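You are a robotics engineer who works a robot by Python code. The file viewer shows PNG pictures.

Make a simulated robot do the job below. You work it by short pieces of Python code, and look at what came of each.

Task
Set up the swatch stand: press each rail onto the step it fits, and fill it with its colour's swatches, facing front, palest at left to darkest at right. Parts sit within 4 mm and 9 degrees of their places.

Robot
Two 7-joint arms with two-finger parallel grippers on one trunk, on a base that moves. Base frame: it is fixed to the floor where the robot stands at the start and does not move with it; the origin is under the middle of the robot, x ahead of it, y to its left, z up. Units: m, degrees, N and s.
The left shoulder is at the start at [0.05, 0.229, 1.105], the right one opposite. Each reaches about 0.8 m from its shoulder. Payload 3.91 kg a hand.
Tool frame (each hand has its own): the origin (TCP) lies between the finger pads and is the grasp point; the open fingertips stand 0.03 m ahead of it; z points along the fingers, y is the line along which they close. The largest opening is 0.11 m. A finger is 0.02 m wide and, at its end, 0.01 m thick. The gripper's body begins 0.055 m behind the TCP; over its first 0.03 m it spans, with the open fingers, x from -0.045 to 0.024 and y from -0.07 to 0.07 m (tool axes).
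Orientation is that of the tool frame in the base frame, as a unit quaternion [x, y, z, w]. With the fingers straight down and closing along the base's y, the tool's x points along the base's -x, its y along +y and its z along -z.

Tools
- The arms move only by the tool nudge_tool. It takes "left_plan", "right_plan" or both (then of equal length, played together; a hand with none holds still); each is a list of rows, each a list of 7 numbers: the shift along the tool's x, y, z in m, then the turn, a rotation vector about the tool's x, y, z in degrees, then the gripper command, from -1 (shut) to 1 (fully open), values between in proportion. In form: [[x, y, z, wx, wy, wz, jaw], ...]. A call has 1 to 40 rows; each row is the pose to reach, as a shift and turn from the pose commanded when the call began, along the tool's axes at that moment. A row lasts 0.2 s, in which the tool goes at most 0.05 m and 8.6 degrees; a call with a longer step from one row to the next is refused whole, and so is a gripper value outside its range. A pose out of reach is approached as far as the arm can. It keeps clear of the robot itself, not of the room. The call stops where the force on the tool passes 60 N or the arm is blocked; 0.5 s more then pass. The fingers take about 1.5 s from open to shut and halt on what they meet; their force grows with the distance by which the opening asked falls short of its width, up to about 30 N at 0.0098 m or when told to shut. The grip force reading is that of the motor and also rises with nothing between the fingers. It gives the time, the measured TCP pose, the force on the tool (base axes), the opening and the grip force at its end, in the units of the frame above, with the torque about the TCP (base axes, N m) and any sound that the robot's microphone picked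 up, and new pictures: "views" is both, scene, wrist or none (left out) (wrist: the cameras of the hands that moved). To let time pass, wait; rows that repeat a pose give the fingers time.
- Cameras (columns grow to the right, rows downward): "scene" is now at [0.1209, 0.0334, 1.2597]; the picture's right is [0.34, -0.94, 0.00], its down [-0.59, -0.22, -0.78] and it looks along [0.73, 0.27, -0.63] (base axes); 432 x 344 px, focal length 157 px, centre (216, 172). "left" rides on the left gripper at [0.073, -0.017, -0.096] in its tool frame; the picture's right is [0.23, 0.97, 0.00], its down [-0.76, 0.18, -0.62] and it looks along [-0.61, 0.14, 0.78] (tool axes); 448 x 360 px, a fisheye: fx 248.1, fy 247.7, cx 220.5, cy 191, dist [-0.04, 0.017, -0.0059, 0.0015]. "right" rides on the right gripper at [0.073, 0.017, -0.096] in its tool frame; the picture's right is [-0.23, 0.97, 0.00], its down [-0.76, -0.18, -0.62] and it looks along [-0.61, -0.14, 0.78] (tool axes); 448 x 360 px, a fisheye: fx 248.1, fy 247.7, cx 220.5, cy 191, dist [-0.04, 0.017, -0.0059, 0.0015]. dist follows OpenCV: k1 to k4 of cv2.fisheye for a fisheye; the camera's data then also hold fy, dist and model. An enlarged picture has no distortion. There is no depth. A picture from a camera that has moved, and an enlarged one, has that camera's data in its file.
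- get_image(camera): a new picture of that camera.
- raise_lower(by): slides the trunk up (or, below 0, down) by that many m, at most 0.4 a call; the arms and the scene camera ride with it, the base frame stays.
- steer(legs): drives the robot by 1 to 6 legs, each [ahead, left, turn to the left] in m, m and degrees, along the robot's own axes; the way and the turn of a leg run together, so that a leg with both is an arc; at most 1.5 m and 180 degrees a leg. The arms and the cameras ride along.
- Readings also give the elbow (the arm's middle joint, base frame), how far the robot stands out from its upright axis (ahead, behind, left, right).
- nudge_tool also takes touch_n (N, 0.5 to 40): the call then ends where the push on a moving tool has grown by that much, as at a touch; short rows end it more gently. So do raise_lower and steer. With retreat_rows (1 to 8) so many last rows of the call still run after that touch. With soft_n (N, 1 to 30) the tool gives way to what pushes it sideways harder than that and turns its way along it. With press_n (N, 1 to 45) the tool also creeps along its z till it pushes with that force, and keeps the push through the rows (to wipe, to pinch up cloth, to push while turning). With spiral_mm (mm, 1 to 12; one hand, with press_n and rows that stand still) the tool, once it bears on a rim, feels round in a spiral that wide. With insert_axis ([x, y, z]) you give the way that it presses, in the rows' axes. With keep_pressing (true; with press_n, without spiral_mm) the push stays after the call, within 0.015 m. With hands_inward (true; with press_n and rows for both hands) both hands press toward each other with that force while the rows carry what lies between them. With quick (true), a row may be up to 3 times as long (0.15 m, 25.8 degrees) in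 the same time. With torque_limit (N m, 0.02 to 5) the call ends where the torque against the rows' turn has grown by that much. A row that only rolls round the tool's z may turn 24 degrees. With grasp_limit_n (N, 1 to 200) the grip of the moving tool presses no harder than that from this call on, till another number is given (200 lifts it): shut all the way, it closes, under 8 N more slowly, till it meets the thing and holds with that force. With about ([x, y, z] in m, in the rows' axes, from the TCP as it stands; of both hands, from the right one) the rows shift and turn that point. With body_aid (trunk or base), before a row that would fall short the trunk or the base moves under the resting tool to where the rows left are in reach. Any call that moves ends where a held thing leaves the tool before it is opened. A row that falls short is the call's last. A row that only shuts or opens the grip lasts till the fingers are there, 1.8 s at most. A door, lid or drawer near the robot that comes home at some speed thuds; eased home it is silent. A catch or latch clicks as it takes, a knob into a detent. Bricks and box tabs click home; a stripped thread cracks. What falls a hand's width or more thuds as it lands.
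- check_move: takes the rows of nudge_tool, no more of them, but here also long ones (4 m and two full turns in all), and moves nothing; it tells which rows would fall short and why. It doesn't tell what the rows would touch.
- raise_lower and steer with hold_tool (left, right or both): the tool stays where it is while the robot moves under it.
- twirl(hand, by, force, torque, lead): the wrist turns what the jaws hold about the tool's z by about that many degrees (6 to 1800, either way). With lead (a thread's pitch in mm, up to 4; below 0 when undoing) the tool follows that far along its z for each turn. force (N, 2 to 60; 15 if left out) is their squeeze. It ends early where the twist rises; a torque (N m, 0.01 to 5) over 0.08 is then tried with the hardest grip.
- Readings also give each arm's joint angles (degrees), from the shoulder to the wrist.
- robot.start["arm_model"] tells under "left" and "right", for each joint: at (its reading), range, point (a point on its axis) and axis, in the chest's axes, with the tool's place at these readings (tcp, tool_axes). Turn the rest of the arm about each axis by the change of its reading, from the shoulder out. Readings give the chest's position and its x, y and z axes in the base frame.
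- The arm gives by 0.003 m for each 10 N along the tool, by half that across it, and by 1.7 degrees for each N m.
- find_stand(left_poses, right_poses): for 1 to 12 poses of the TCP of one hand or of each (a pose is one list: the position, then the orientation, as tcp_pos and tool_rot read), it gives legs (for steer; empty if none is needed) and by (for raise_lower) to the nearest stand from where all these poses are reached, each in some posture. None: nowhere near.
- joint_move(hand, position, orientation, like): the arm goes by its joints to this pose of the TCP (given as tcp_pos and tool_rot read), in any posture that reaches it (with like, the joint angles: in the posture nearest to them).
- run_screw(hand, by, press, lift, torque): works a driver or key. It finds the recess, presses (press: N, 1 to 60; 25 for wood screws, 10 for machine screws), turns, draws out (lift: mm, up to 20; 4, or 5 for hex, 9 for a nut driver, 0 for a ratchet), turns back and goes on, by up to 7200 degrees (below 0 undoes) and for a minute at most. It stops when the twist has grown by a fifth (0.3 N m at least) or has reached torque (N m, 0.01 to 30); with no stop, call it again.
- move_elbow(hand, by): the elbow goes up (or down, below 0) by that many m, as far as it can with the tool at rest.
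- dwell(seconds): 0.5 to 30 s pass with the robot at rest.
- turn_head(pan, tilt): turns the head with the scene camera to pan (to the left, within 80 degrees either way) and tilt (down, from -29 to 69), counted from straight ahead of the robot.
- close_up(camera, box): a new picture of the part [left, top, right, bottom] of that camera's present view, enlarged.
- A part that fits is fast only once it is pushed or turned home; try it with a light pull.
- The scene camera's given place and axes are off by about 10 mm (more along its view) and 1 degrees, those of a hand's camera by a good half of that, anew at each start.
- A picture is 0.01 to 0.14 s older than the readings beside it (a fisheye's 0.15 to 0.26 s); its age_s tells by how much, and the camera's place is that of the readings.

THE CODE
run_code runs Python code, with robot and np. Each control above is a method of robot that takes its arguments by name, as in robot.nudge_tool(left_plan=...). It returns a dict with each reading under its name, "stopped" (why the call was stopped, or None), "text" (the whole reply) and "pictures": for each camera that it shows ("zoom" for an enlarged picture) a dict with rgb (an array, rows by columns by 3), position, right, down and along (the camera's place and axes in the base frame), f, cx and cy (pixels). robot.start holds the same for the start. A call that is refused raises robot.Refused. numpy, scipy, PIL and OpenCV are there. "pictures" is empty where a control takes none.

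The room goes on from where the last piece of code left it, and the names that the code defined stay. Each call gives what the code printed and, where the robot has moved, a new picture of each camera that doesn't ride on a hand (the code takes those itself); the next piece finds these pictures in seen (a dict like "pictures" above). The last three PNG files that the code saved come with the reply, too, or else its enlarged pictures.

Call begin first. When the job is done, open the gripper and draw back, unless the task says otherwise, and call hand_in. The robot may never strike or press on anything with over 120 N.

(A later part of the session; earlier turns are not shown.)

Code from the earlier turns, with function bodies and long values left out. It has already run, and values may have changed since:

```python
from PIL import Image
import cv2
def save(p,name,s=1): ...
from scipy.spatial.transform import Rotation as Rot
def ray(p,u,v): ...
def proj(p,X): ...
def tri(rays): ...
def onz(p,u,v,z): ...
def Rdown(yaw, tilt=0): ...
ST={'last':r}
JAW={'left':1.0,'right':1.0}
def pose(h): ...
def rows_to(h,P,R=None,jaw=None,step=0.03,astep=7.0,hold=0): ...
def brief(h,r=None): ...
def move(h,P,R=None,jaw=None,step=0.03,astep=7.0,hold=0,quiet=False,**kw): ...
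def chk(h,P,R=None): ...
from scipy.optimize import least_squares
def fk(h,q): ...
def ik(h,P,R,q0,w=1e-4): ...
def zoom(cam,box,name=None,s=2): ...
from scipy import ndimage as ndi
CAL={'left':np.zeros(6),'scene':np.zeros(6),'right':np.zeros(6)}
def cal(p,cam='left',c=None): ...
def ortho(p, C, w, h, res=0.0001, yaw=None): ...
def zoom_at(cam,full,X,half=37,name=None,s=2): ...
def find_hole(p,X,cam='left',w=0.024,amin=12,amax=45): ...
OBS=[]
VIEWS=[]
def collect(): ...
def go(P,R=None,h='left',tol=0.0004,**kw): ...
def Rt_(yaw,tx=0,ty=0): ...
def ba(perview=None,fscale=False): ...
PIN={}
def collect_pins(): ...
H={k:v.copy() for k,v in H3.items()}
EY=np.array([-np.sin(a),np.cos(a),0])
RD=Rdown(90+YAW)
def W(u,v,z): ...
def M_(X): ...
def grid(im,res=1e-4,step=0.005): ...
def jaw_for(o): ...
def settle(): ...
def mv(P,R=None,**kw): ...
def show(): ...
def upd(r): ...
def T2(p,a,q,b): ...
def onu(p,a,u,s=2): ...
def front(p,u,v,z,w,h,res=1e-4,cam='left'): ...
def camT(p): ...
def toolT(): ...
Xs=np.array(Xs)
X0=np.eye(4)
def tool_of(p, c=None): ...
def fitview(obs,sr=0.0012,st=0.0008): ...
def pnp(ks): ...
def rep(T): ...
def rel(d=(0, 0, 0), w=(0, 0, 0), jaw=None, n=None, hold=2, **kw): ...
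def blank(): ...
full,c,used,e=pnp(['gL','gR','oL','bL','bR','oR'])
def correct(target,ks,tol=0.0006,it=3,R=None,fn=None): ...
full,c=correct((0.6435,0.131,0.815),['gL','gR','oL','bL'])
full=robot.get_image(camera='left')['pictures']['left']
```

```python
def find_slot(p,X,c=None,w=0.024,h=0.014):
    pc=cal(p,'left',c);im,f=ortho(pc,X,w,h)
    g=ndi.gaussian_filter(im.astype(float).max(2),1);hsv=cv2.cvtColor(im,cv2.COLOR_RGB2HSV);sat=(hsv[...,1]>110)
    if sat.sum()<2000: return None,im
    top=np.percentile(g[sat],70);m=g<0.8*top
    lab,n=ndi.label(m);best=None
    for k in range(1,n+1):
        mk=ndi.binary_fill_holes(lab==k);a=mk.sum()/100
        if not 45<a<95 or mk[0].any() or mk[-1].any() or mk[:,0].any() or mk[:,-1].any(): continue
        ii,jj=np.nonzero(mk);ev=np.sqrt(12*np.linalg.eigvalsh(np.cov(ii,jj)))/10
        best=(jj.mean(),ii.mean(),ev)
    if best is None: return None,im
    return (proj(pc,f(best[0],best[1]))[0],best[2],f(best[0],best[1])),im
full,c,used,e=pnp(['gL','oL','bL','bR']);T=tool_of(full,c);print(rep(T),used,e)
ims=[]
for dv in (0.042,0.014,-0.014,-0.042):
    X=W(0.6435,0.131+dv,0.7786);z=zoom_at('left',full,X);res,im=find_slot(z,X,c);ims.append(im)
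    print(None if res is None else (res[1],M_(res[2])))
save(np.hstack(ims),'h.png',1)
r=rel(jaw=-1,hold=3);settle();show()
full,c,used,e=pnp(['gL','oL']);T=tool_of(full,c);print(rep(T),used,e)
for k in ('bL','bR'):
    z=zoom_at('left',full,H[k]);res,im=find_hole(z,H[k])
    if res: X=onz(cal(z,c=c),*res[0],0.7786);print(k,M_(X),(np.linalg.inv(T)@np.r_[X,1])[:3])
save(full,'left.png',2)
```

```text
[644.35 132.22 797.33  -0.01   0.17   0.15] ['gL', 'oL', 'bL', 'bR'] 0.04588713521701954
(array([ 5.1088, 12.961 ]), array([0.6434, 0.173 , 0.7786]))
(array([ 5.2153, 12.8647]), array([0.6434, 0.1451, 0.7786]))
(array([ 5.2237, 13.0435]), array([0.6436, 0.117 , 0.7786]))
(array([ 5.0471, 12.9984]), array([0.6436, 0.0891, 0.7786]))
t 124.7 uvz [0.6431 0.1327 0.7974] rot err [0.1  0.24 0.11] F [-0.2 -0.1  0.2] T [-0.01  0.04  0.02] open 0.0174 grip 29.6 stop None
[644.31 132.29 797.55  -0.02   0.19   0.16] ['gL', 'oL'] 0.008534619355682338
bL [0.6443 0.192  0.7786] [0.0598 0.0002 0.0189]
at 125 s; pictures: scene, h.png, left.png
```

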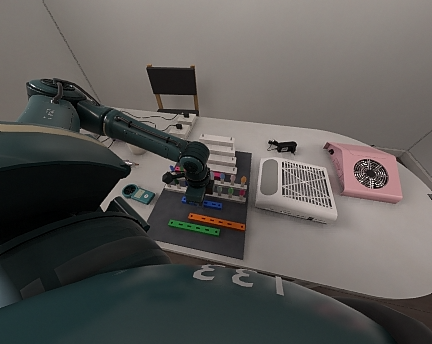

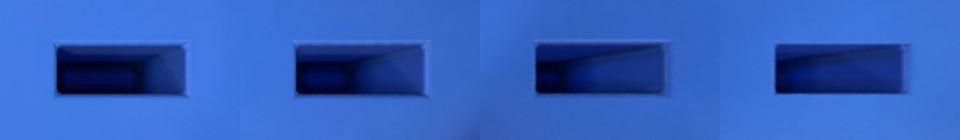

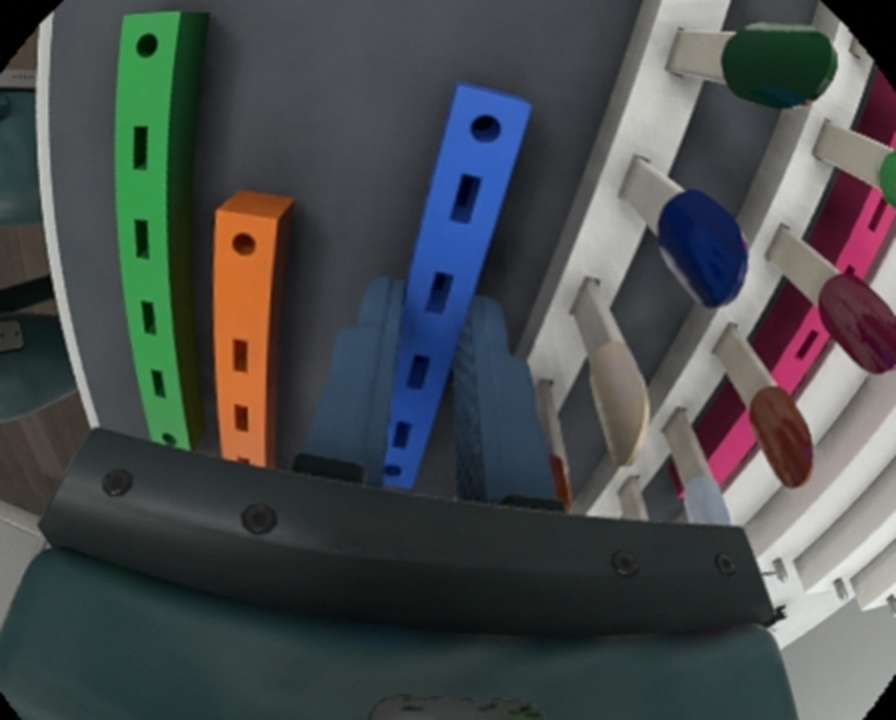

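```python
from scipy.signal import fftconvolve
def find_pin(p,X,w=0.010):
    pc=cal(p);im,f=ortho(pc,X,w,w);g=ndi.gaussian_filter(im.astype(float).mean(2),1.0)
    hsv=cv2.cvtColor(im,cv2.COLOR_RGB2HSV)
    gy,gx=np.gradient(g);yy,xx=np.mgrid[-18:19,-18:19];rr=np.hypot(xx,yy)+1e-9
    k=np.exp(-(rr-7.5)**2/6)-np.exp(-(rr-12.5)**2/6)*7.5/12.5
    sc=ndi.correlate(gx,k*xx/rr)+ndi.correlate(gy,k*yy/rr)
    sc[:19]=sc[-19:]=-1e9;sc[:,:19]=sc[:,-19:]=-1e9
    i,j=np.unravel_index(sc.argmax(),sc.shape);im=im.copy();cv2.circle(im,(int(j),int(i)),13,(255,0,0),1)
    ok=sc.max()>600 and (hsv[...,1]>90).mean()<0.15
    return ((proj(pc,f(j,i))[0],sc.max()) if ok else None),im
ims=[]
for vi,k,z,uv,a in OBS:
    if k in PIN:
        res,im=find_pin(z,H[k]);ims.append(im)
        print(k,None if res is None else (round(res[1]),(1e3*np.linalg.norm(onz(cal(z),*res[0],H[k][2])-onz(cal(z),*uv,H[k][2]))).round(2)),end='; ')
save(np.vstack([np.hstack(ims[:10]),np.hstack(ims[10:20])]),'h.png',1)
print()
rel((0,0,0.02),n=3);rel((0,0,0.11));show()
mv(W(0.9224,0.1348,0.93));mv(W(0.9224,0.1348,0.902));show()
full=robot.get_image(camera='left')['pictures']['left'];save(full,'left.png',2)
```

```text
1L (2603, np.float64(0.16)); 2L (2035, np.float64(0.18)); 3L (1667, np.float64(0.62)); 4L (1302, np.float64(0.89)); 1R (1086, np.float64(1.64)); 2R (1335, np.float64(0.14)); 3R (1594, np.float64(0.85)); 4R (1177, np.float64(0.8)); 1R (1800, np.float64(0.2)); 2R (1895, np.float64(0.14)); 3R (1776, np.float64(0.21)); 4R (942, np.float64(0.42)); 1L (1355, np.float64(0.76)); 2L (2132, np.float64(0.51)); 3L (2471, np.float64(0.22)); 4L (2007, np.float64(0.23)); 1R (1334, np.float64(0.35)); 2R (1774, np.float64(0.22)); 3R (1922, np.float64(0.2)); 4R (1809, np.float64(0.19)); 
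t 127.2 uvz [0.6445 0.1343 0.9292] rot err [0.1  0.24 0.11] F [-0.2  0.2  0.2] T [-0.03  0.   -0.02] open 0.0174 grip 30.3 stop None
t 132.1 uvz [0.9213 0.136  0.9031] rot err [-0.34 -0.3  -0.22] F [ 0.1 -0.1 -0.4] T [0.02 0.01 0.03] open 0.0174 grip 29.6 stop None
at 132 s; pictures: scene, h.png, left.png
```

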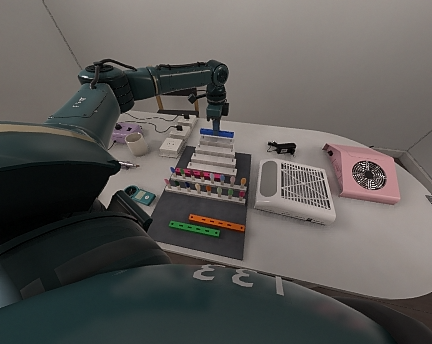

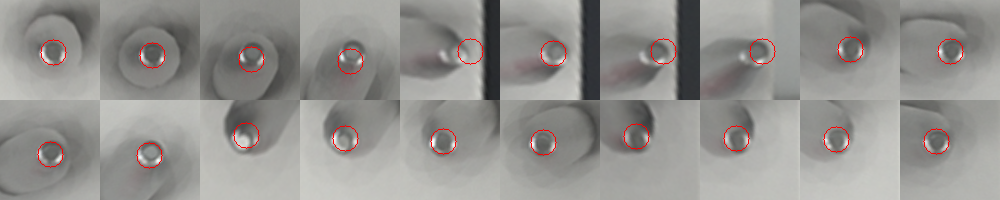

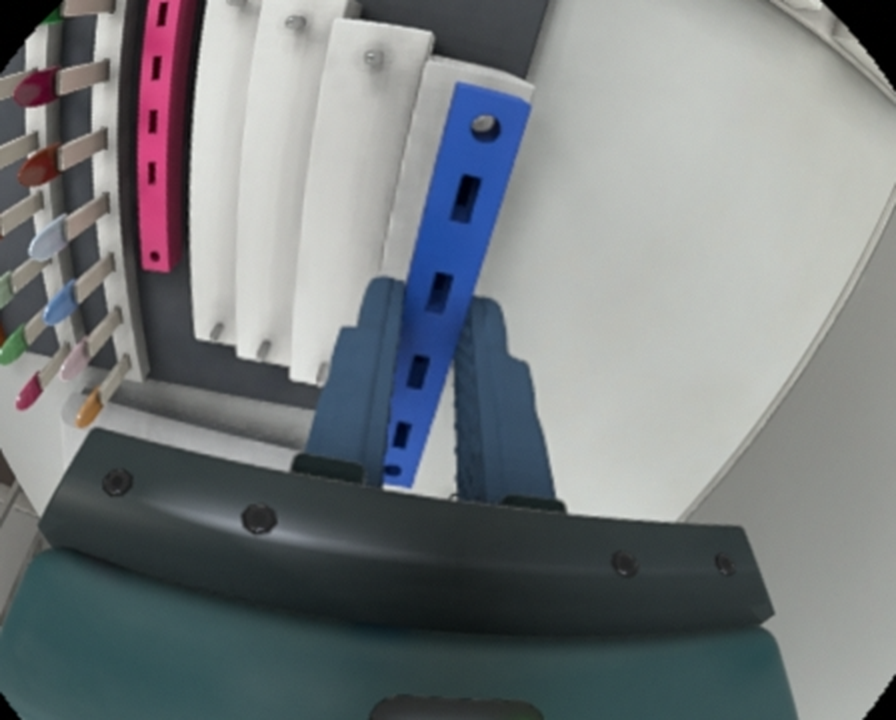

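```python
SLOT={}
MONT=[]
def pnp(ks):
    full=robot.get_image(camera='left')['pictures']['left'];obs=[];used=[];MONT.clear()
    for k in ks:
        X=SLOT[k] if k in SLOT else H[k]
        z=zoom_at('left',full,X)
        if z is None: continue
        res,im=(find_slot if k in SLOT else find_pin if k in PIN else find_hole)(z,X)
        MONT.append(cv2.resize(im,(int(im.shape[1]*160/im.shape[0]),160)))
        if res is not None: obs.append((z,res[0],X));used.append(k)
    c,e=fitview(obs);return full,c,used,e
for i,dv in enumerate((0.042,0.014,-0.014,-0.042)): SLOT['p%d'%i]=(H['pL']+H['pR'])/2+dv*EY
full,c=correct((0.9224,0.1348,0.897),['2L','3L','pR','p1','p2','p3'])
save(np.hstack(MONT),'h.png');save(full,'left.png',2)
zoom_at('left',full,H['4L']+[0,0,0.01],name='a.png')
```

```text
err mm [ 0.44 -0.97 -6.28] deg [0.35 0.47 0.32] ['2L', '3L', 'pR', 'p1', 'p2', 'p3'] 0.05
 err mm [-1.    0.26  0.83] deg [-0.03 -0.23 -0.21] ['2L', '3L', 'pR', 'p1', 'p2', 'p3'] 0.1
 err mm [ 0.19 -0.7   1.13] deg [ 0.04 -0.25 -0.22] ['2L', '3L', 'pR', 'p1', 'p2', 'p3'] 0.1
 err mm [ 0.42 -0.4  -0.23] deg [-0.07  0.25  0.27] ['2L', '3L', 'pR', 'p1', 'p2', 'p3'] 0.11
at 137 s; pictures: scene, h.png, left.png, a.png
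```

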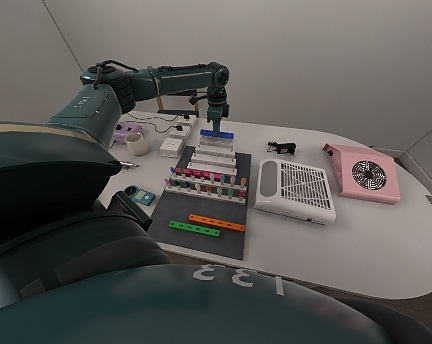

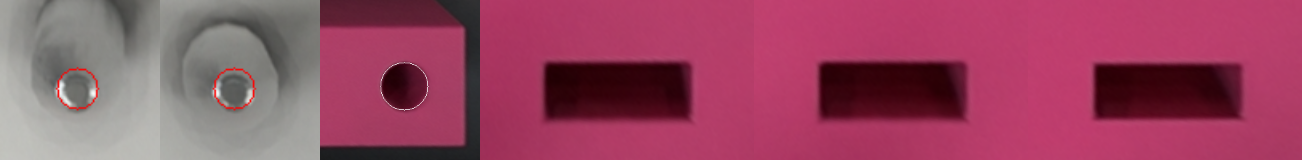

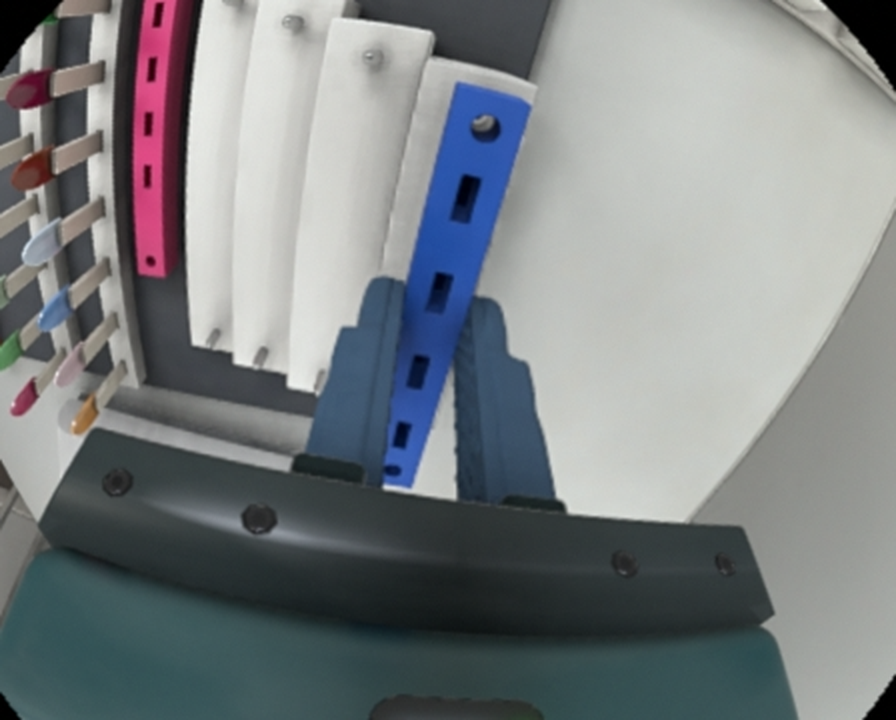

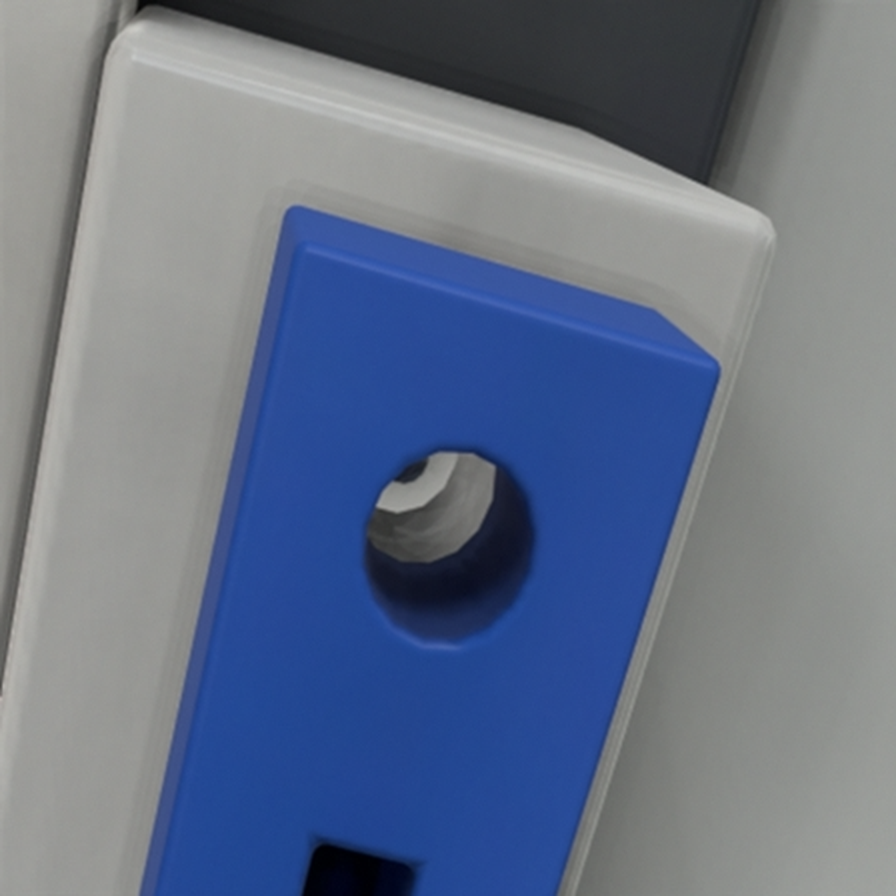

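```python
def sounds(r):
    return [l for l in r['text'].split('\n') if any(w in l.lower() for w in ('sound','click','thud','heard','crack'))]
for i in range(11):
    r=rel((0,0,-0.002),n=1,hold=4);show();s=sounds(r)
    if s: print(s)
    if np.linalg.norm(ST['last'].get('left_mean force',ST['last']['left_force']))>6: break
```

```text
t 137.6 uvz [0.9227 0.1367 0.8965] rot err [ 0.15 -0.17 -0.13] F [-0.2  0.2 -0.2] T [ 0.01 -0.03 -0.03] open 0.0174 grip 29.9 stop None
t 138.7 uvz [0.9208 0.1343 0.8942] rot err [ 0.15 -0.17 -0.13] F [-0.2 -0.3 -0.4] T [-0.02 -0.01  0.03] open 0.0174 grip 29.6 stop None
t 139.8 uvz [0.9228 0.1347 0.8921] rot err [ 0.15 -0.17 -0.13] F [ 0.   0.1 -0.2] T [-0.03  0.02 -0.01] open 0.0174 grip 29.8 stop None
t 140.9 uvz [0.921  0.1339 0.8899] rot err [ 0.15 -0.17 -0.13] F [ 0.2  0.1 -0.6] T [-0.   -0.01  0.  ] open 0.0174 grip 29.8 stop None
t 142.0 uvz [0.9222 0.1355 0.888 ] rot err [ 0.15 -0.17 -0.13] F [ 0.3  0.2 -0.4] T [ 0.03  0.01 -0.02] open 0.0174 grip 29.7 stop None
t 143.1 uvz [0.9226 0.1342 0.8858] rot err [ 0.07 -0.25 -0.29] F [ 0.1 -0.  -0.6] T [ 0.    0.   -0.01] open 0.0174 grip 29.8 stop None
t 144.2 uvz [0.9212 0.1347 0.8824] rot err [ 0.15 -0.17 -0.13] F [ 0.1  0.3 -0.5] T [-0.02 -0.02  0.02] open 0.0174 grip 29.8 stop None
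t 145.3 uvz [0.9209 0.1355 0.8816] rot err [ 0.15 -0.17 -0.13] F [-0.1 -0.  -0.6] T [0.01 0.03 0.  ] open 0.0174 grip 29.7 stop None
t 146.4 uvz [0.9239 0.1358 0.8804] rot err [ 0.15 -0.17 -0.13] F [-1.5  0.5 -0.1] T [0.06 0.   0.06] open 0.0174 grip 30.1 stop None
t 147.5 uvz [0.9222 0.1352 0.8781] rot err [ 0.31 -0.18 -0.29] F [-0.6  0.2 -0.4] T [0.   0.02 0.04] open 0.0174 grip 29.8 stop None
t 148.6 uvz [0.9221 0.1354 0.8777] rot err [ 0.    0.   -0.22] F [-3.1  0.2  3.2] T [-0.04  0.13 -0.02] open 0.0174 grip 30.4 stop None
['heard: snap']
at 149 s; pictures: scene
```

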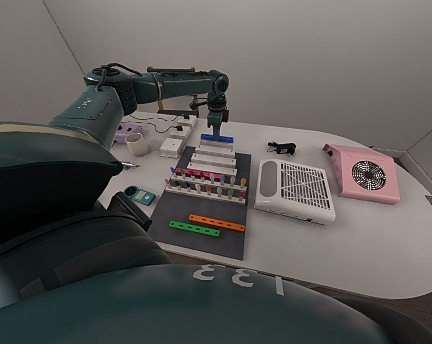

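```python
r=rel((0,0,-0.002),n=2,hold=4);show();print(sounds(r))
for i in range(6):
    r=rel((0,0,0.001),n=1,hold=4);show();print(sounds(r))
    if ST['last']['left_mean force'][2]<-2.5: break
```

```text
t 149.9 uvz [0.9221 0.1354 0.8777] rot err [ 0.    0.   -0.22] F [-3.9  2.6  7.1] T [-0.03  0.21  0.  ] open 0.0174 grip 30.0 stop None
[]
t 151.0 uvz [0.9221 0.1353 0.8777] rot err [ 0.    0.   -0.22] F [-3.7  2.5  5.8] T [-0.03  0.18 -0.01] open 0.0174 grip 29.9 stop None
[]
t 152.1 uvz [0.9221 0.1354 0.8777] rot err [ 0.    0.   -0.22] F [-3.  -0.   3.5] T [-0.05  0.18  0.02] open 0.0174 grip 29.7 stop None
[]
t 153.2 uvz [0.922  0.1355 0.8777] rot err [ 0.    0.   -0.22] F [0.3 0.1 1.9] T [-0.05  0.16  0.03] open 0.0174 grip 29.7 stop None
[]
t 154.3 uvz [0.9221 0.1354 0.8777] rot err [ 0.    0.   -0.22] F [-2.5 -0.3  0.3] T [-0.1   0.09  0.04] open 0.0174 grip 30.2 stop None
[]
t 155.4 uvz [0.9221 0.1354 0.8777] rot err [ 0.    0.   -0.22] F [-2.8 -0.4 -1.8] T [-0.1   0.12  0.01] open 0.0174 grip 29.5 stop None
[]
t 156.5 uvz [0.9221 0.1353 0.8777] rot err [ 0.08 -0.09 -0.22] F [-3.3  0.9 -3.1] T [-0.07  0.06  0.03] open 0.0174 grip 30.1 stop None
[]
at 157 s; pictures: scene
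```

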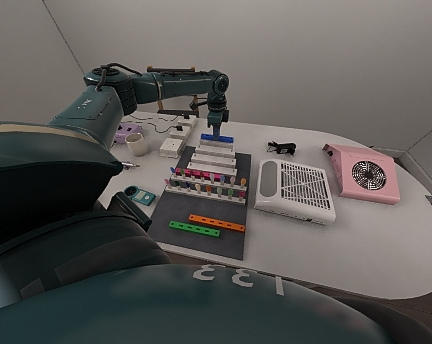

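```python
rel((0,0,-0.0015),n=1,hold=2);r=rel(jaw=jaw_for(0.030),hold=3);show()
rel((0,0,0.03));mv(W(0.90,0.125,0.935));show()
ZS=[0.7742,0.7962,0.8182,0.8402];US=[0.8145,0.8506,0.8866,0.9226];VC=0.1336;DV=(0.042,0.014,-0.014,-0.042)
full,c,used,e=pnp(['1L','2L','3L','2R','pR','p1','p2','p3']);print(used,e,rep(tool_of(full,c)))
def check_rail(step,half,full,c):
    out=[]
    for nm,dv in [('L',half)]+list(zip('0123',DV))+[('R',-half)]:
        X=W(US[step],VC+dv,ZS[step]+0.018);z=zoom_at('left',full,X)
        if z is None: continue
        res,im=(find_hole(z,X) if nm in 'LR' else find_slot(z,X))
        out.append(cv2.resize(im,(int(im.shape[1]*160/im.shape[0]),160)))
        if res: print(nm,((M_(onz(cal(z,c=c),*res[0],X[2]))-M_(X))*1e3).round(2),res[1])
    save(np.hstack(out),'h.png')
check_rail(3,0.061,full,c);save(full,'left.png',2)
sc=robot.get_image(camera='scene')['pictures']['scene'];zoom_at('scene',sc,W(0.88,0.134,0.83),half=36,name='a.png',s=2.5)
```

```text
t 158.4 uvz [0.9234 0.1349 0.8779] rot err [ 0.05 -0.41 -0.22] F [-0.5 -0.2 -0.3] T [-0.   -0.01 -0.01] open 0.0303 grip 0.0 stop None
t 161.2 uvz [0.899  0.1256 0.9337] rot err [ 0.    0.   -0.13] F [-0.1 -0.1  0. ] T [-0.01  0.05  0.01] open 0.0303 grip 0.0 stop None
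['3L', '2R', 'pR', 'p1', 'p2', 'p3'] 1.6295962284913443 [899.39 124.43 932.2    0.16   0.18  -0.13]
L [0.31 0.19 0.  ] 41.08
0 [0.21 0.28 0.  ] [ 5.1115 13.015 ]
1 [0.09 0.44 0.  ] [ 5.1145 13.0193]
2 [0.01 0.61 0.  ] [ 5.1134 13.0101]
3 [0.09 0.71 0.  ] [ 5.0744 13.0128]
R [-0.04  0.85  0.  ] 40.54
at 161 s; pictures: scene, h.png, left.png, a.png
```

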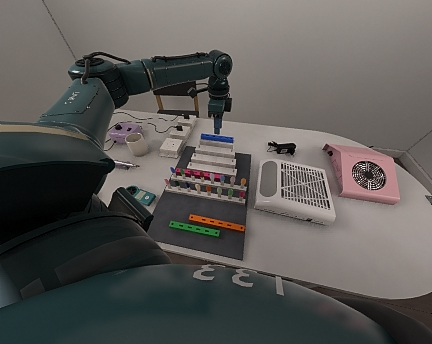

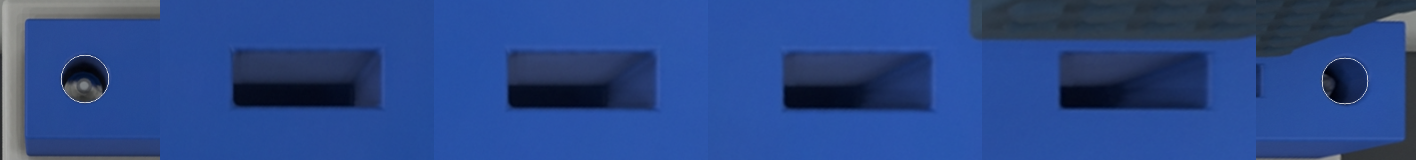

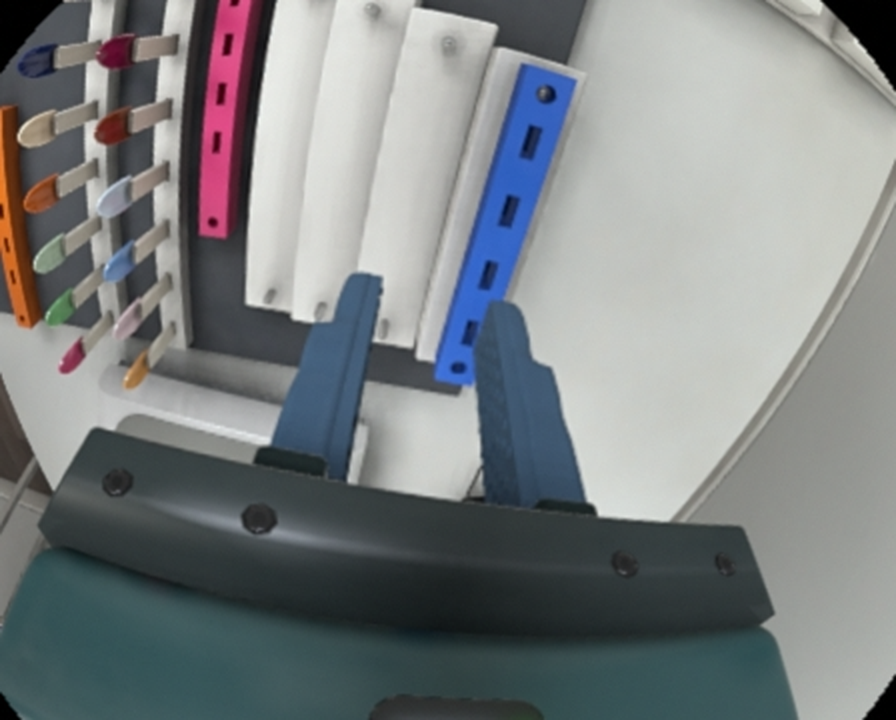

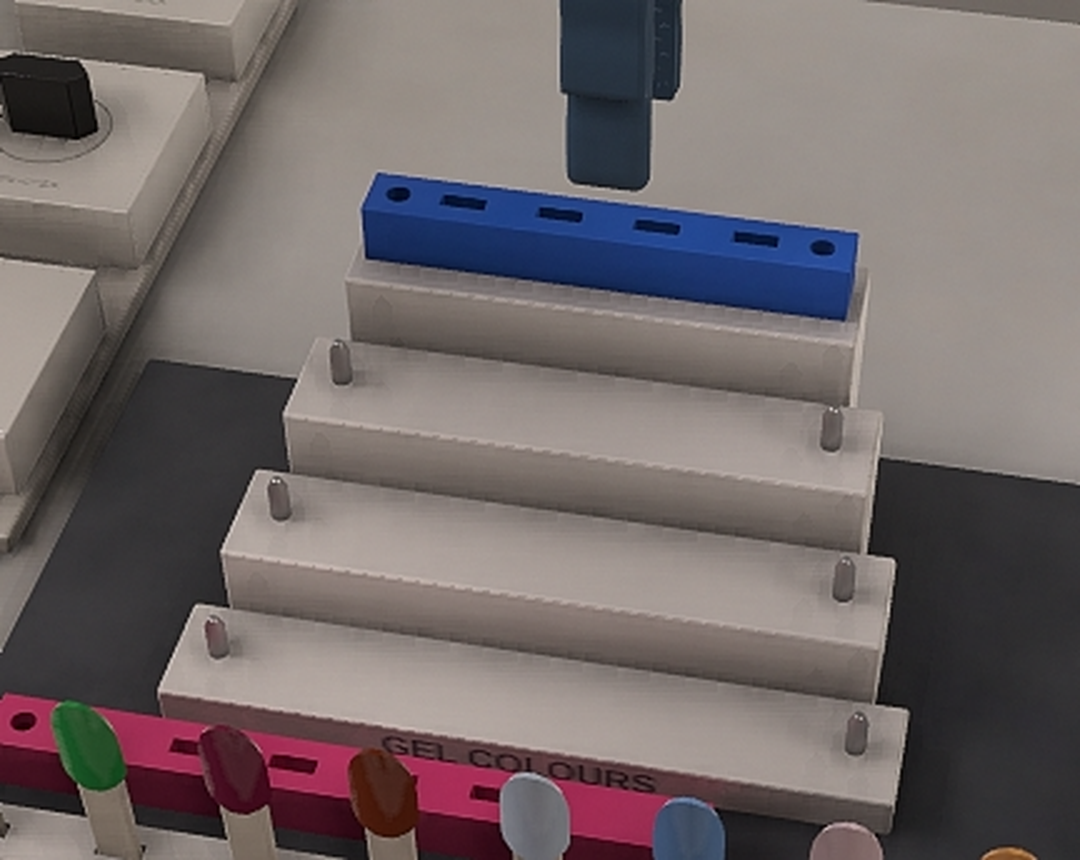

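```python
mv(W(0.72,0.13,0.93))
r=upd(robot.raise_lower(by=0.07,touch_n=8));print(r['stopped'],r['chest position'],r['robot x, y, heading']);show()
for P in [W(0.5549,0.1325,0.80),W(0.5549,0.1325,0.90),W(0.587,0.068,0.80),W(0.9226,0.09,0.88)]: print(chk('left',P,RD))
```

```text
the arm was blocked (the scanner: something stands in the trunk's way); the commanded pose is now the measured one [0.2568, 0.0521, 1.1421] [0.2572, 0.0527, -19.8]
t 165.4 uvz [0.718  0.1302 0.9418] rot err [-0.08  0.09  0.11] F [0.3 0.5 1.2] T [-0.01  0.    0.03] open 0.0303 grip 0.1 stop the arm was blocked (the scanner: something stands in the trunk's way); the commanded pose is now the measured one
left hand would fall short: row 5 (row 5: joint 4 at its end (1 is at the shoulder); short by 0.043 m and 0.0 degrees; the last pose is in reach with the trunk moved by 0.05 m; with body_aid the robot looks for a place from which the rows are in reach)
left hand would fall short: row 3, 4 (row 3: joint 4 at its end (1 is at the shoulder); short by 0.028 m and 0.0 degrees; the last pose is in reach with the trunk moved by -0.25 m; with body_aid the robot looks for a place from which the rows are in reach)
every row is in reach
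every row is in reach
at 165 s; pictures: scene
```

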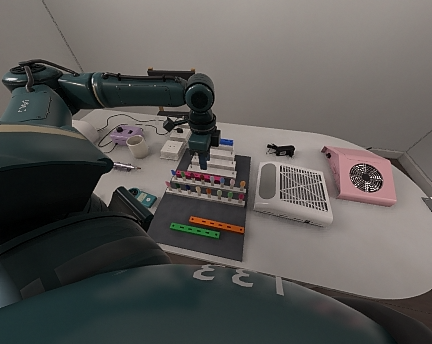

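```python
def step(du,dv=0):
    hd=np.radians(ST['last']['robot x, y, heading'][2]);d=W(du,dv,0)
    leg=[float(d[0]*np.cos(hd)+d[1]*np.sin(hd)),float(-d[0]*np.sin(hd)+d[1]*np.cos(hd)),0.0]
    r=upd(robot.steer(legs=[leg],touch_n=8));print(r['stopped'],r['robot x, y, heading'],r['chest position']);return r
step(-0.09);show()
for P in [W(0.5549,0.1325,0.80),W(0.5549,0.1325,0.90),W(0.587,0.068,0.80),W(0.8866,0.1336,0.88)]: print(chk('left',P,RD))
```

```text
None [0.1679, 0.0396, -19.8] [0.1676, 0.0423, 1.1416]
t 167.7 uvz [0.6297 0.1316 0.9435] rot err [-0.08  0.09  0.11] F [-0.4 -0.7  0.1] T [ 0.04 -0.03  0.02] open 0.0303 grip 0.0 stop None
every row is in reach
every row is in reach
every row is in reach
every row is in reach
at 168 s; pictures: scene
```

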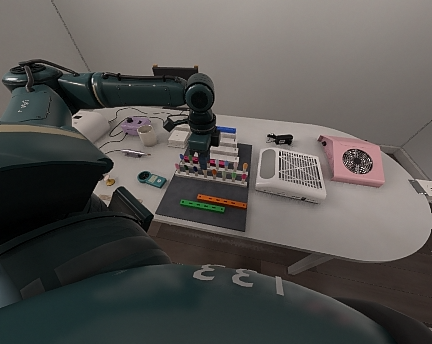

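```python
for col in 'go':
    cen=(H[col+'L']+H[col+'R'])/2;ax=(H[col+'L']-H[col+'R']);ax/=np.linalg.norm(ax)
    for i,dv in enumerate(DV): SLOT[col+'%d'%i]=cen+dv*ax
mv(W(0.5549,0.1325,0.90),jaw=jaw_for(0.0235));mv(W(0.5549,0.1325,0.815));show()
full,c=correct((0.5549,0.1325,0.812),['gL','g0','g1','oL','o0','o1'])
rel((0,0,-0.010),n=4,touch_n=3);settle();show()
full,c,used,e=pnp(['gL','g0','g1','oL','o0','o1']);print(rep(tool_of(full,c)),used,e);save(full,'left.png',2);save(np.hstack(MONT),'h.png')
```

```text
t 171.5 uvz [0.5526 0.1318 0.816 ] rot err [-0.08  0.09  0.11] F [0.1 0.  0.3] T [0.01 0.01 0.02] open 0.0233 grip 0.0 stop None
 err mm [ 1.81 -0.01 -4.15] deg [ 0.21 -0.06 -0.25] ['gL', 'g0', 'g1', 'oL'] 0.04
 err mm [ 0.29  0.06 -0.36] deg [-0.49  0.31  0.23] ['gL', 'g0', 'g1', 'oL'] 0.03
 err mm [-0.15  0.69 -0.4 ] deg [ 0.18 -0.1   0.18] ['gL', 'g0', 'g1', 'oL'] 0.04
 err mm [ 0.09 -0.26 -0.42] deg [ 0.06 -0.02 -0.37] ['gL', 'g0', 'g1', 'oL'] 0.07
t 178.2 uvz [0.5563 0.1324 0.8023] rot err [-0.15  0.17  0.35] F [-0.1  0.2  0.1] T [-0.01 -0.01  0.01] open 0.0233 grip 0.1 stop None
[556.13 132.06 802.65  -0.15   0.04   0.31] ['gL', 'g0', 'g1', 'oL'] 0.04130047720585922
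at 178 s; pictures: scene, left.png, h.png
```

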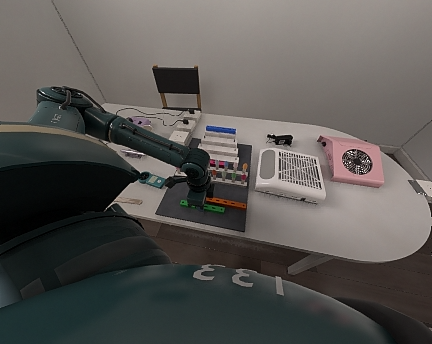

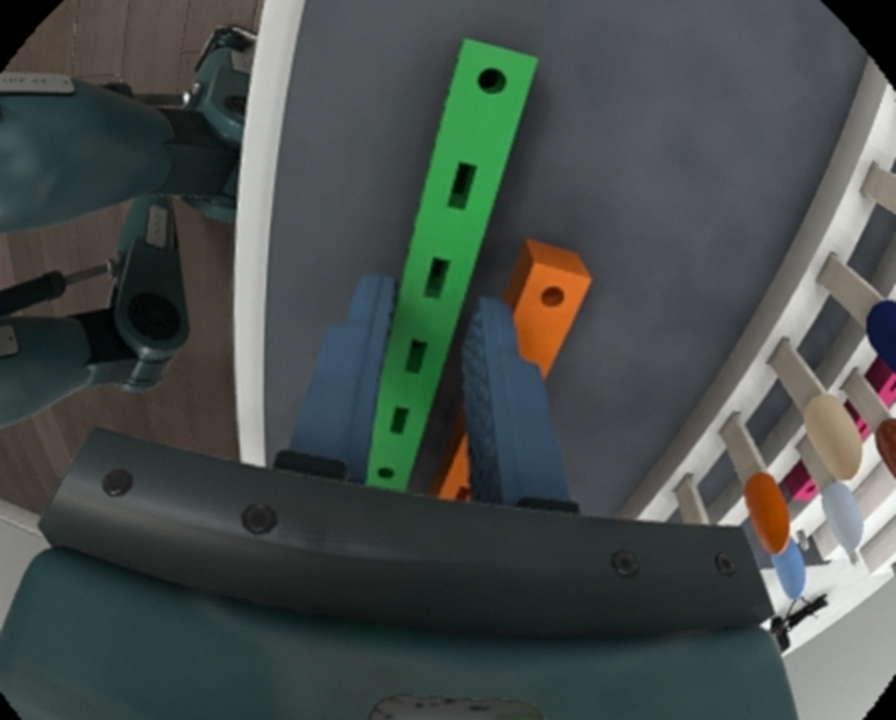

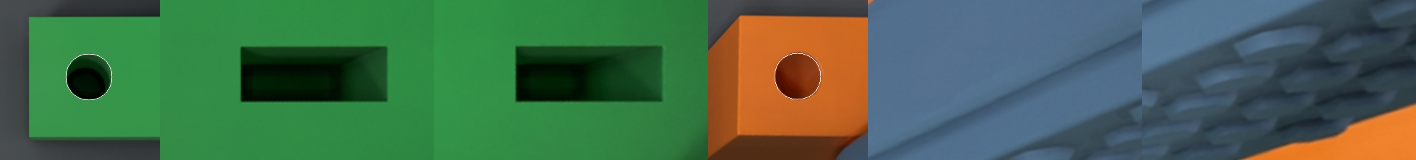

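```python
rel((-0.001,0,-0.001));r=rel(jaw=-1,hold=3);show()
rel((0,0,0.015),n=3);settle();show()
def rail_in_hand(half,z0=0.0233):
    full=robot.get_image(camera='left')['pictures']['left'];T=tool_of(full);obs=[];MONT.clear()
    for nm,dx in [('L',half)]+list(zip('0123',DV)):
        X=(T@[dx,0,z0,1])[:3];z=zoom_at('left',full,X)
        if z is None: continue
        res,im=(find_hole(z,X) if nm=='L' else find_slot(z,X));MONT.append(cv2.resize(im,(int(im.shape[1]*160/im.shape[0]),160)))
        if res:
            o,d=ray(cal(z),*res[0]);Ti=np.linalg.inv(T);obs.append((dx,(Ti@np.r_[o,1])[:3],Ti[:3,:3]@d,nm))
    def f(x):
        out=[]
        for dx,o,d,nm in obs:
            v=x[:3]+dx*np.array([1,x[3],x[4]])-o;out.append((v-d*(v@d))/1e-4)
        return np.r_[np.concatenate(out),x[4]/0.01,x[3]/0.01]
    s=least_squares(f,[0,0,z0,0,0],x_scale=1e-3)
    print('rail top centre in tool mm',(s.x[:3]*1e3).round(2),'yaw,pitch deg',np.degrees(s.x[3:]).round(2),[o[3] for o in obs],np.abs(s.fun).max().round(1))
    save(np.hstack(MONT),'h.png');save(full,'left.png',2)
    return s.x
RH=rail_in_hand(0.071)
```

```text
t 180.1 uvz [0.5557 0.1324 0.8018] rot err [-0.15  0.17  0.35] F [0.  0.1 0.3] T [-0.04  0.01 -0.01] open 0.0176 grip 30.3 stop None
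t 182.0 uvz [0.5545 0.1323 0.8151] rot err [-0.15  0.17  0.35] F [ 0.3 -0.4 -0.5] T [ 0.01  0.02 -0.01] open 0.0176 grip 30.3 stop None
rail top centre in tool mm [ 0.57  0.17 23.  ] yaw,pitch deg [ 0.09 -0.02] ['L', '0', '1', '2', '3'] 0.4
at 182 s; pictures: scene, h.png, left.png
```

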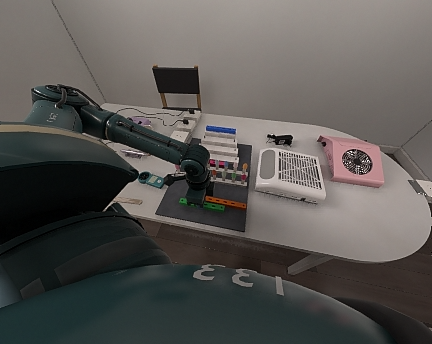

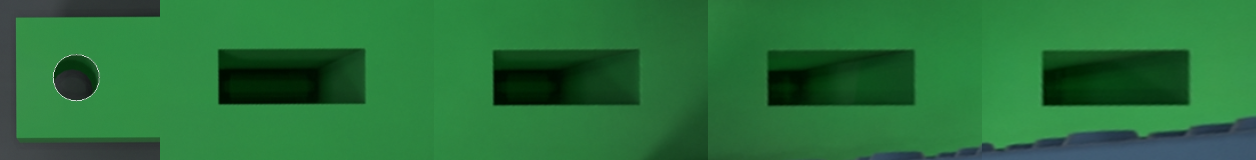

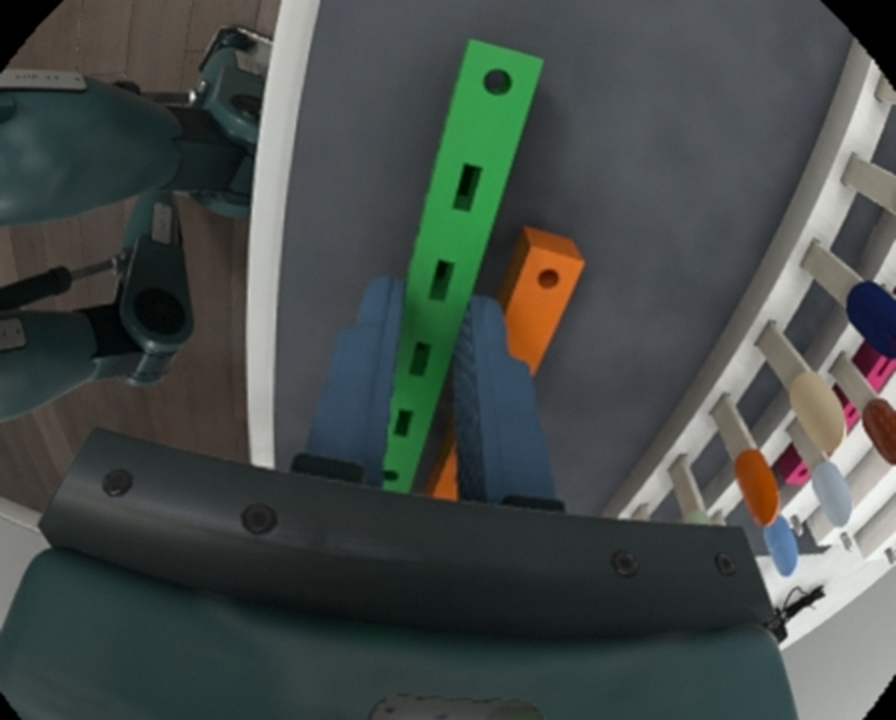

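```python
ZS=[0.7738,0.7958,0.8178,0.8398];HALF=[0.091,0.081,0.071,0.061]
def register(step):
    n='S%d'%(step+1)
    H[n+'L']=W(US[step],VC+HALF[step],ZS[step]+0.018);H[n+'R']=W(US[step],VC-HALF[step],ZS[step]+0.018)
    for i,dv in enumerate(DV): SLOT[n+str(i)]=W(US[step],VC+dv,ZS[step]+0.018)
register(3)
rel((0,0,0.115));mv(W(0.75,0.133,0.93));mv(W(US[2],VC-RH[0],0.925));mv(W(US[2],VC-RH[0],0.885));show();print(ST['last']['left_joint angles'])
tgt=(US[2]-RH[1],VC-RH[0],0.879)
full,c=correct(tgt,['S4L','S40','S41','2L','pR','p2','p3'],tol=0.0007)
save(np.hstack(MONT),'h.png');save(full,'left.png',2)
```

```text
t 192.7 uvz [0.8869 0.1317 0.8873] rot err [ 0.1   0.24 -0.29] F [ 0.2 -0.3 -0.7] T [ 0.01  0.01 -0.02] open 0.0176 grip 30.2 stop None
[82.2, 43.1, -90.3, 46.9, 89.9, -82.2, -59.3]
 err mm [ 0.28  1.31 -6.55] deg [ 0.09 -0.3   0.22] ['S4L', 'S40', 'S41', '2L', 'pR', 'p2', 'p3'] 0.16
 err mm [-0.49  0.35  0.54] deg [-0.06 -0.16 -0.07] ['S4L', 'S40', 'S41', '2L', 'pR', 'p2', 'p3'] 0.16
at 194 s; pictures: scene, h.png, left.png
```

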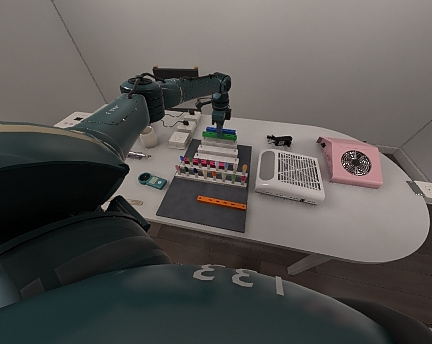

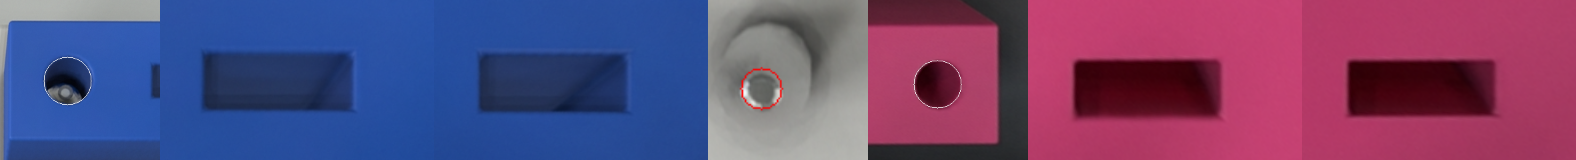

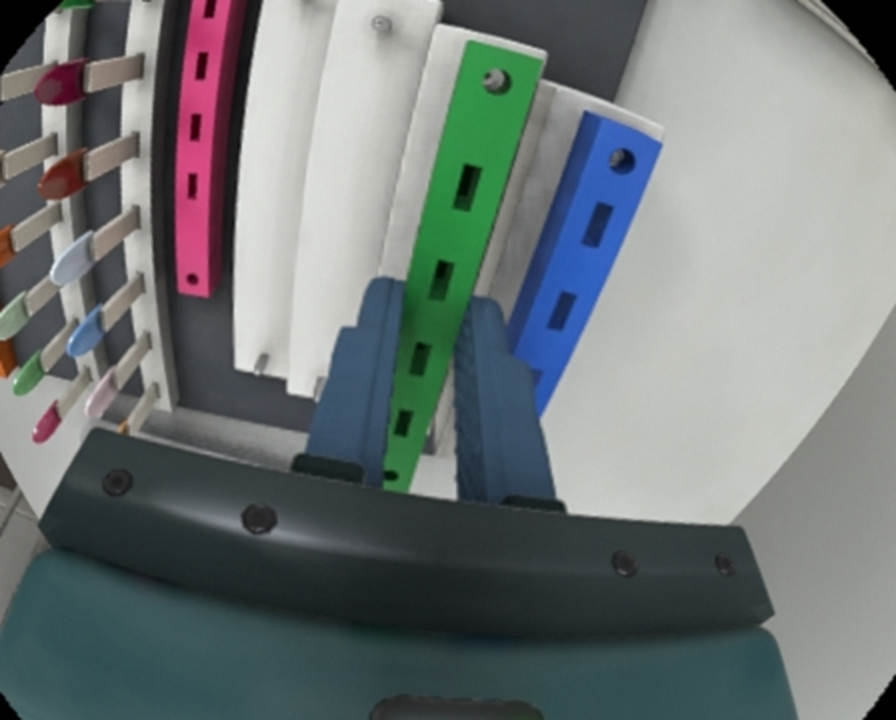

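```python
r=rel((0,0,-0.009),n=9,touch_n=3);print(sounds(r));settle();show()
full,c,used,e=pnp(['S4L','S40','S41','2L','pR','p2','p3']);print(rep(tool_of(full,c)),used,e)
RH2=rail_in_hand(0.071)
zoom_at('left',full,H['3L']+[0,0,0.01],name='a.png')
sc=robot.get_image(camera='scene')['pictures']['scene'];zoom_at('scene',sc,W(0.88,0.134,0.83),half=36,name='b.png',s=2.5)
```

```text
[]
t 197.8 uvz [0.8869 0.1332 0.871 ] rot err [0.01 0.16 0.03] F [-0.8 -0.3 -0.4] T [0.04 0.05 0.03] open 0.0176 grip 30.1 stop None
[887.36 133.21 870.43   0.01   0.12   0.1 ] ['S4L', 'S40', 'S41', '2L', 'pR', 'p2', 'p3'] 0.15410950925289935
rail top centre in tool mm [ 0.74  0.04 22.5 ] yaw,pitch deg [ 0.06 -0.24] ['0', '1', '2', '3'] 1.3
at 198 s; pictures: scene, left.png, a.png, b.png
```

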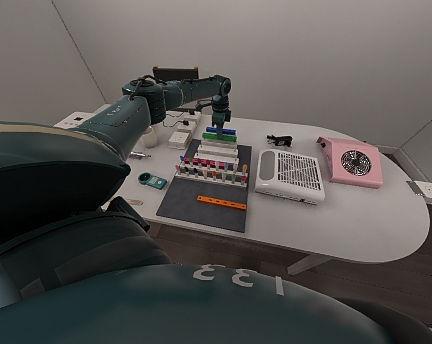

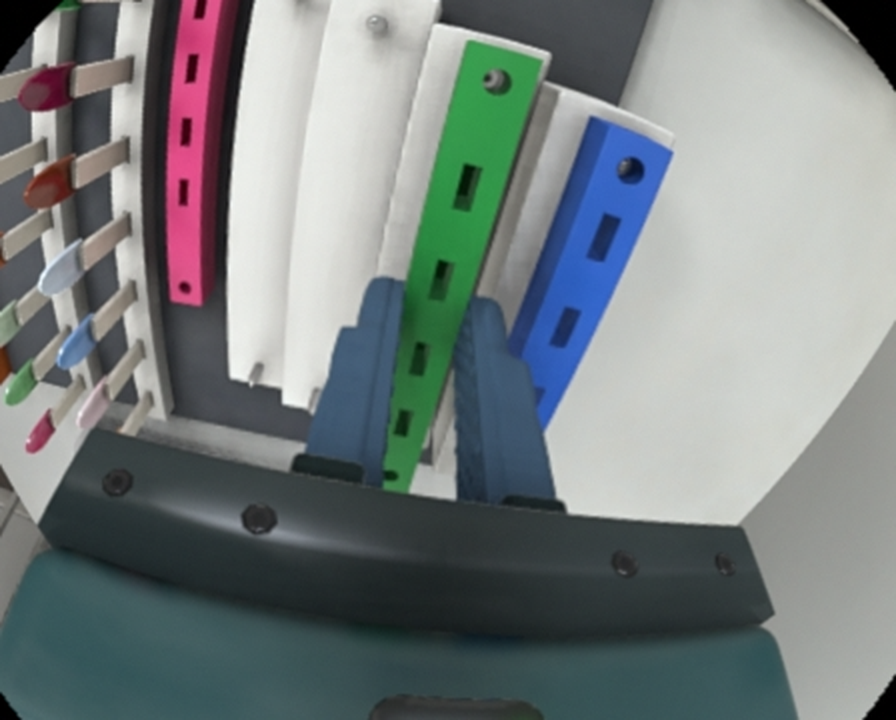

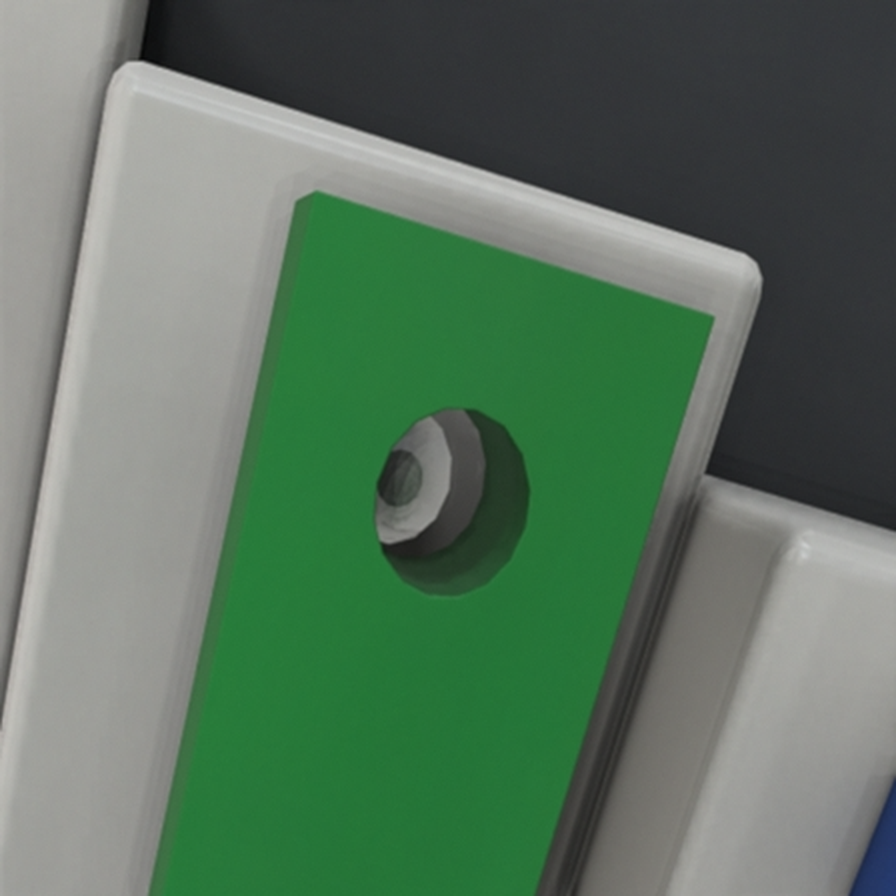

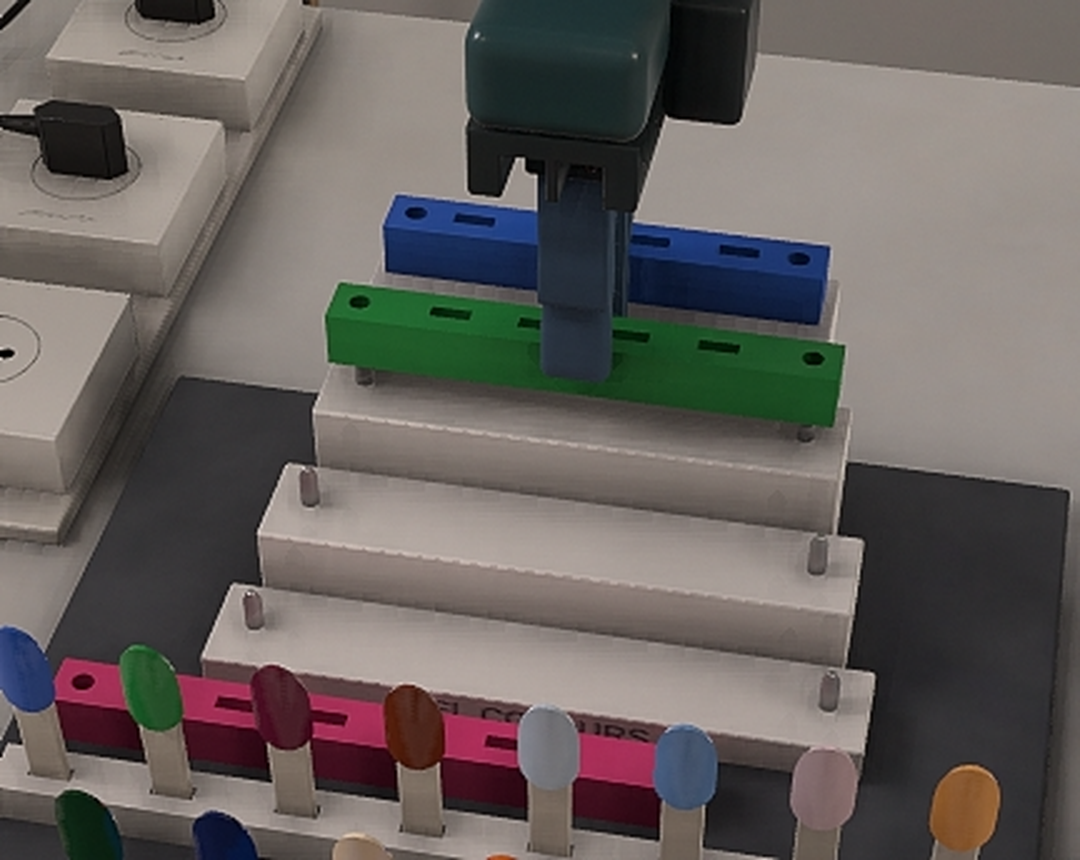

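```python
r=rel((0,0,-0.0015),n=2,hold=3);show()
r=rel(jaw=jaw_for(0.0235),hold=4);show();print(sounds(r))
rel((0,0,0.012));settle()
full,c,used,e=pnp(['S4L','S40','S41','2L','pR','p2','p3']);print(rep(tool_of(full,c)),used,e)
check_rail(2,0.071,full,c);save(full,'left.png',2)
sc=robot.get_image(camera='scene')['pictures']['scene'];zoom_at('scene',sc,W(0.88,0.134,0.83),half=36,name='b.png',s=2.5)
```

```text
t 198.8 uvz [0.8871 0.1337 0.8702] rot err [0.1  0.24 0.03] F [-1.4 -0.1  0.3] T [ 0.04  0.03 -0.01] open 0.0176 grip 30.6 stop None
t 200.2 uvz [0.888  0.1345 0.8694] rot err [-0.07  0.25  0.03] F [-0.1 -0.   0.1] T [-0.02 -0.04  0.04] open 0.0233 grip 0.1 stop None
[]
[888.14 133.29 879.66   0.07   0.2    0.09] ['S4L', 'S40', 'S41', '2L', 'pR', 'p2', 'p3'] 0.21465620353113024
0 [-0.86  0.33  0.  ] [ 4.8445 13.0165]
1 [-0.84  0.12  0.  ] [ 4.748 13.019]
2 [-0.87 -0.09  0.  ] [ 4.6825 13.0741]
3 [-0.86 -0.13  0.  ] [ 4.697  12.9817]
R [-0.64  0.03  0.  ] 39.22
at 202 s; pictures: scene, h.png, left.png, b.png
```

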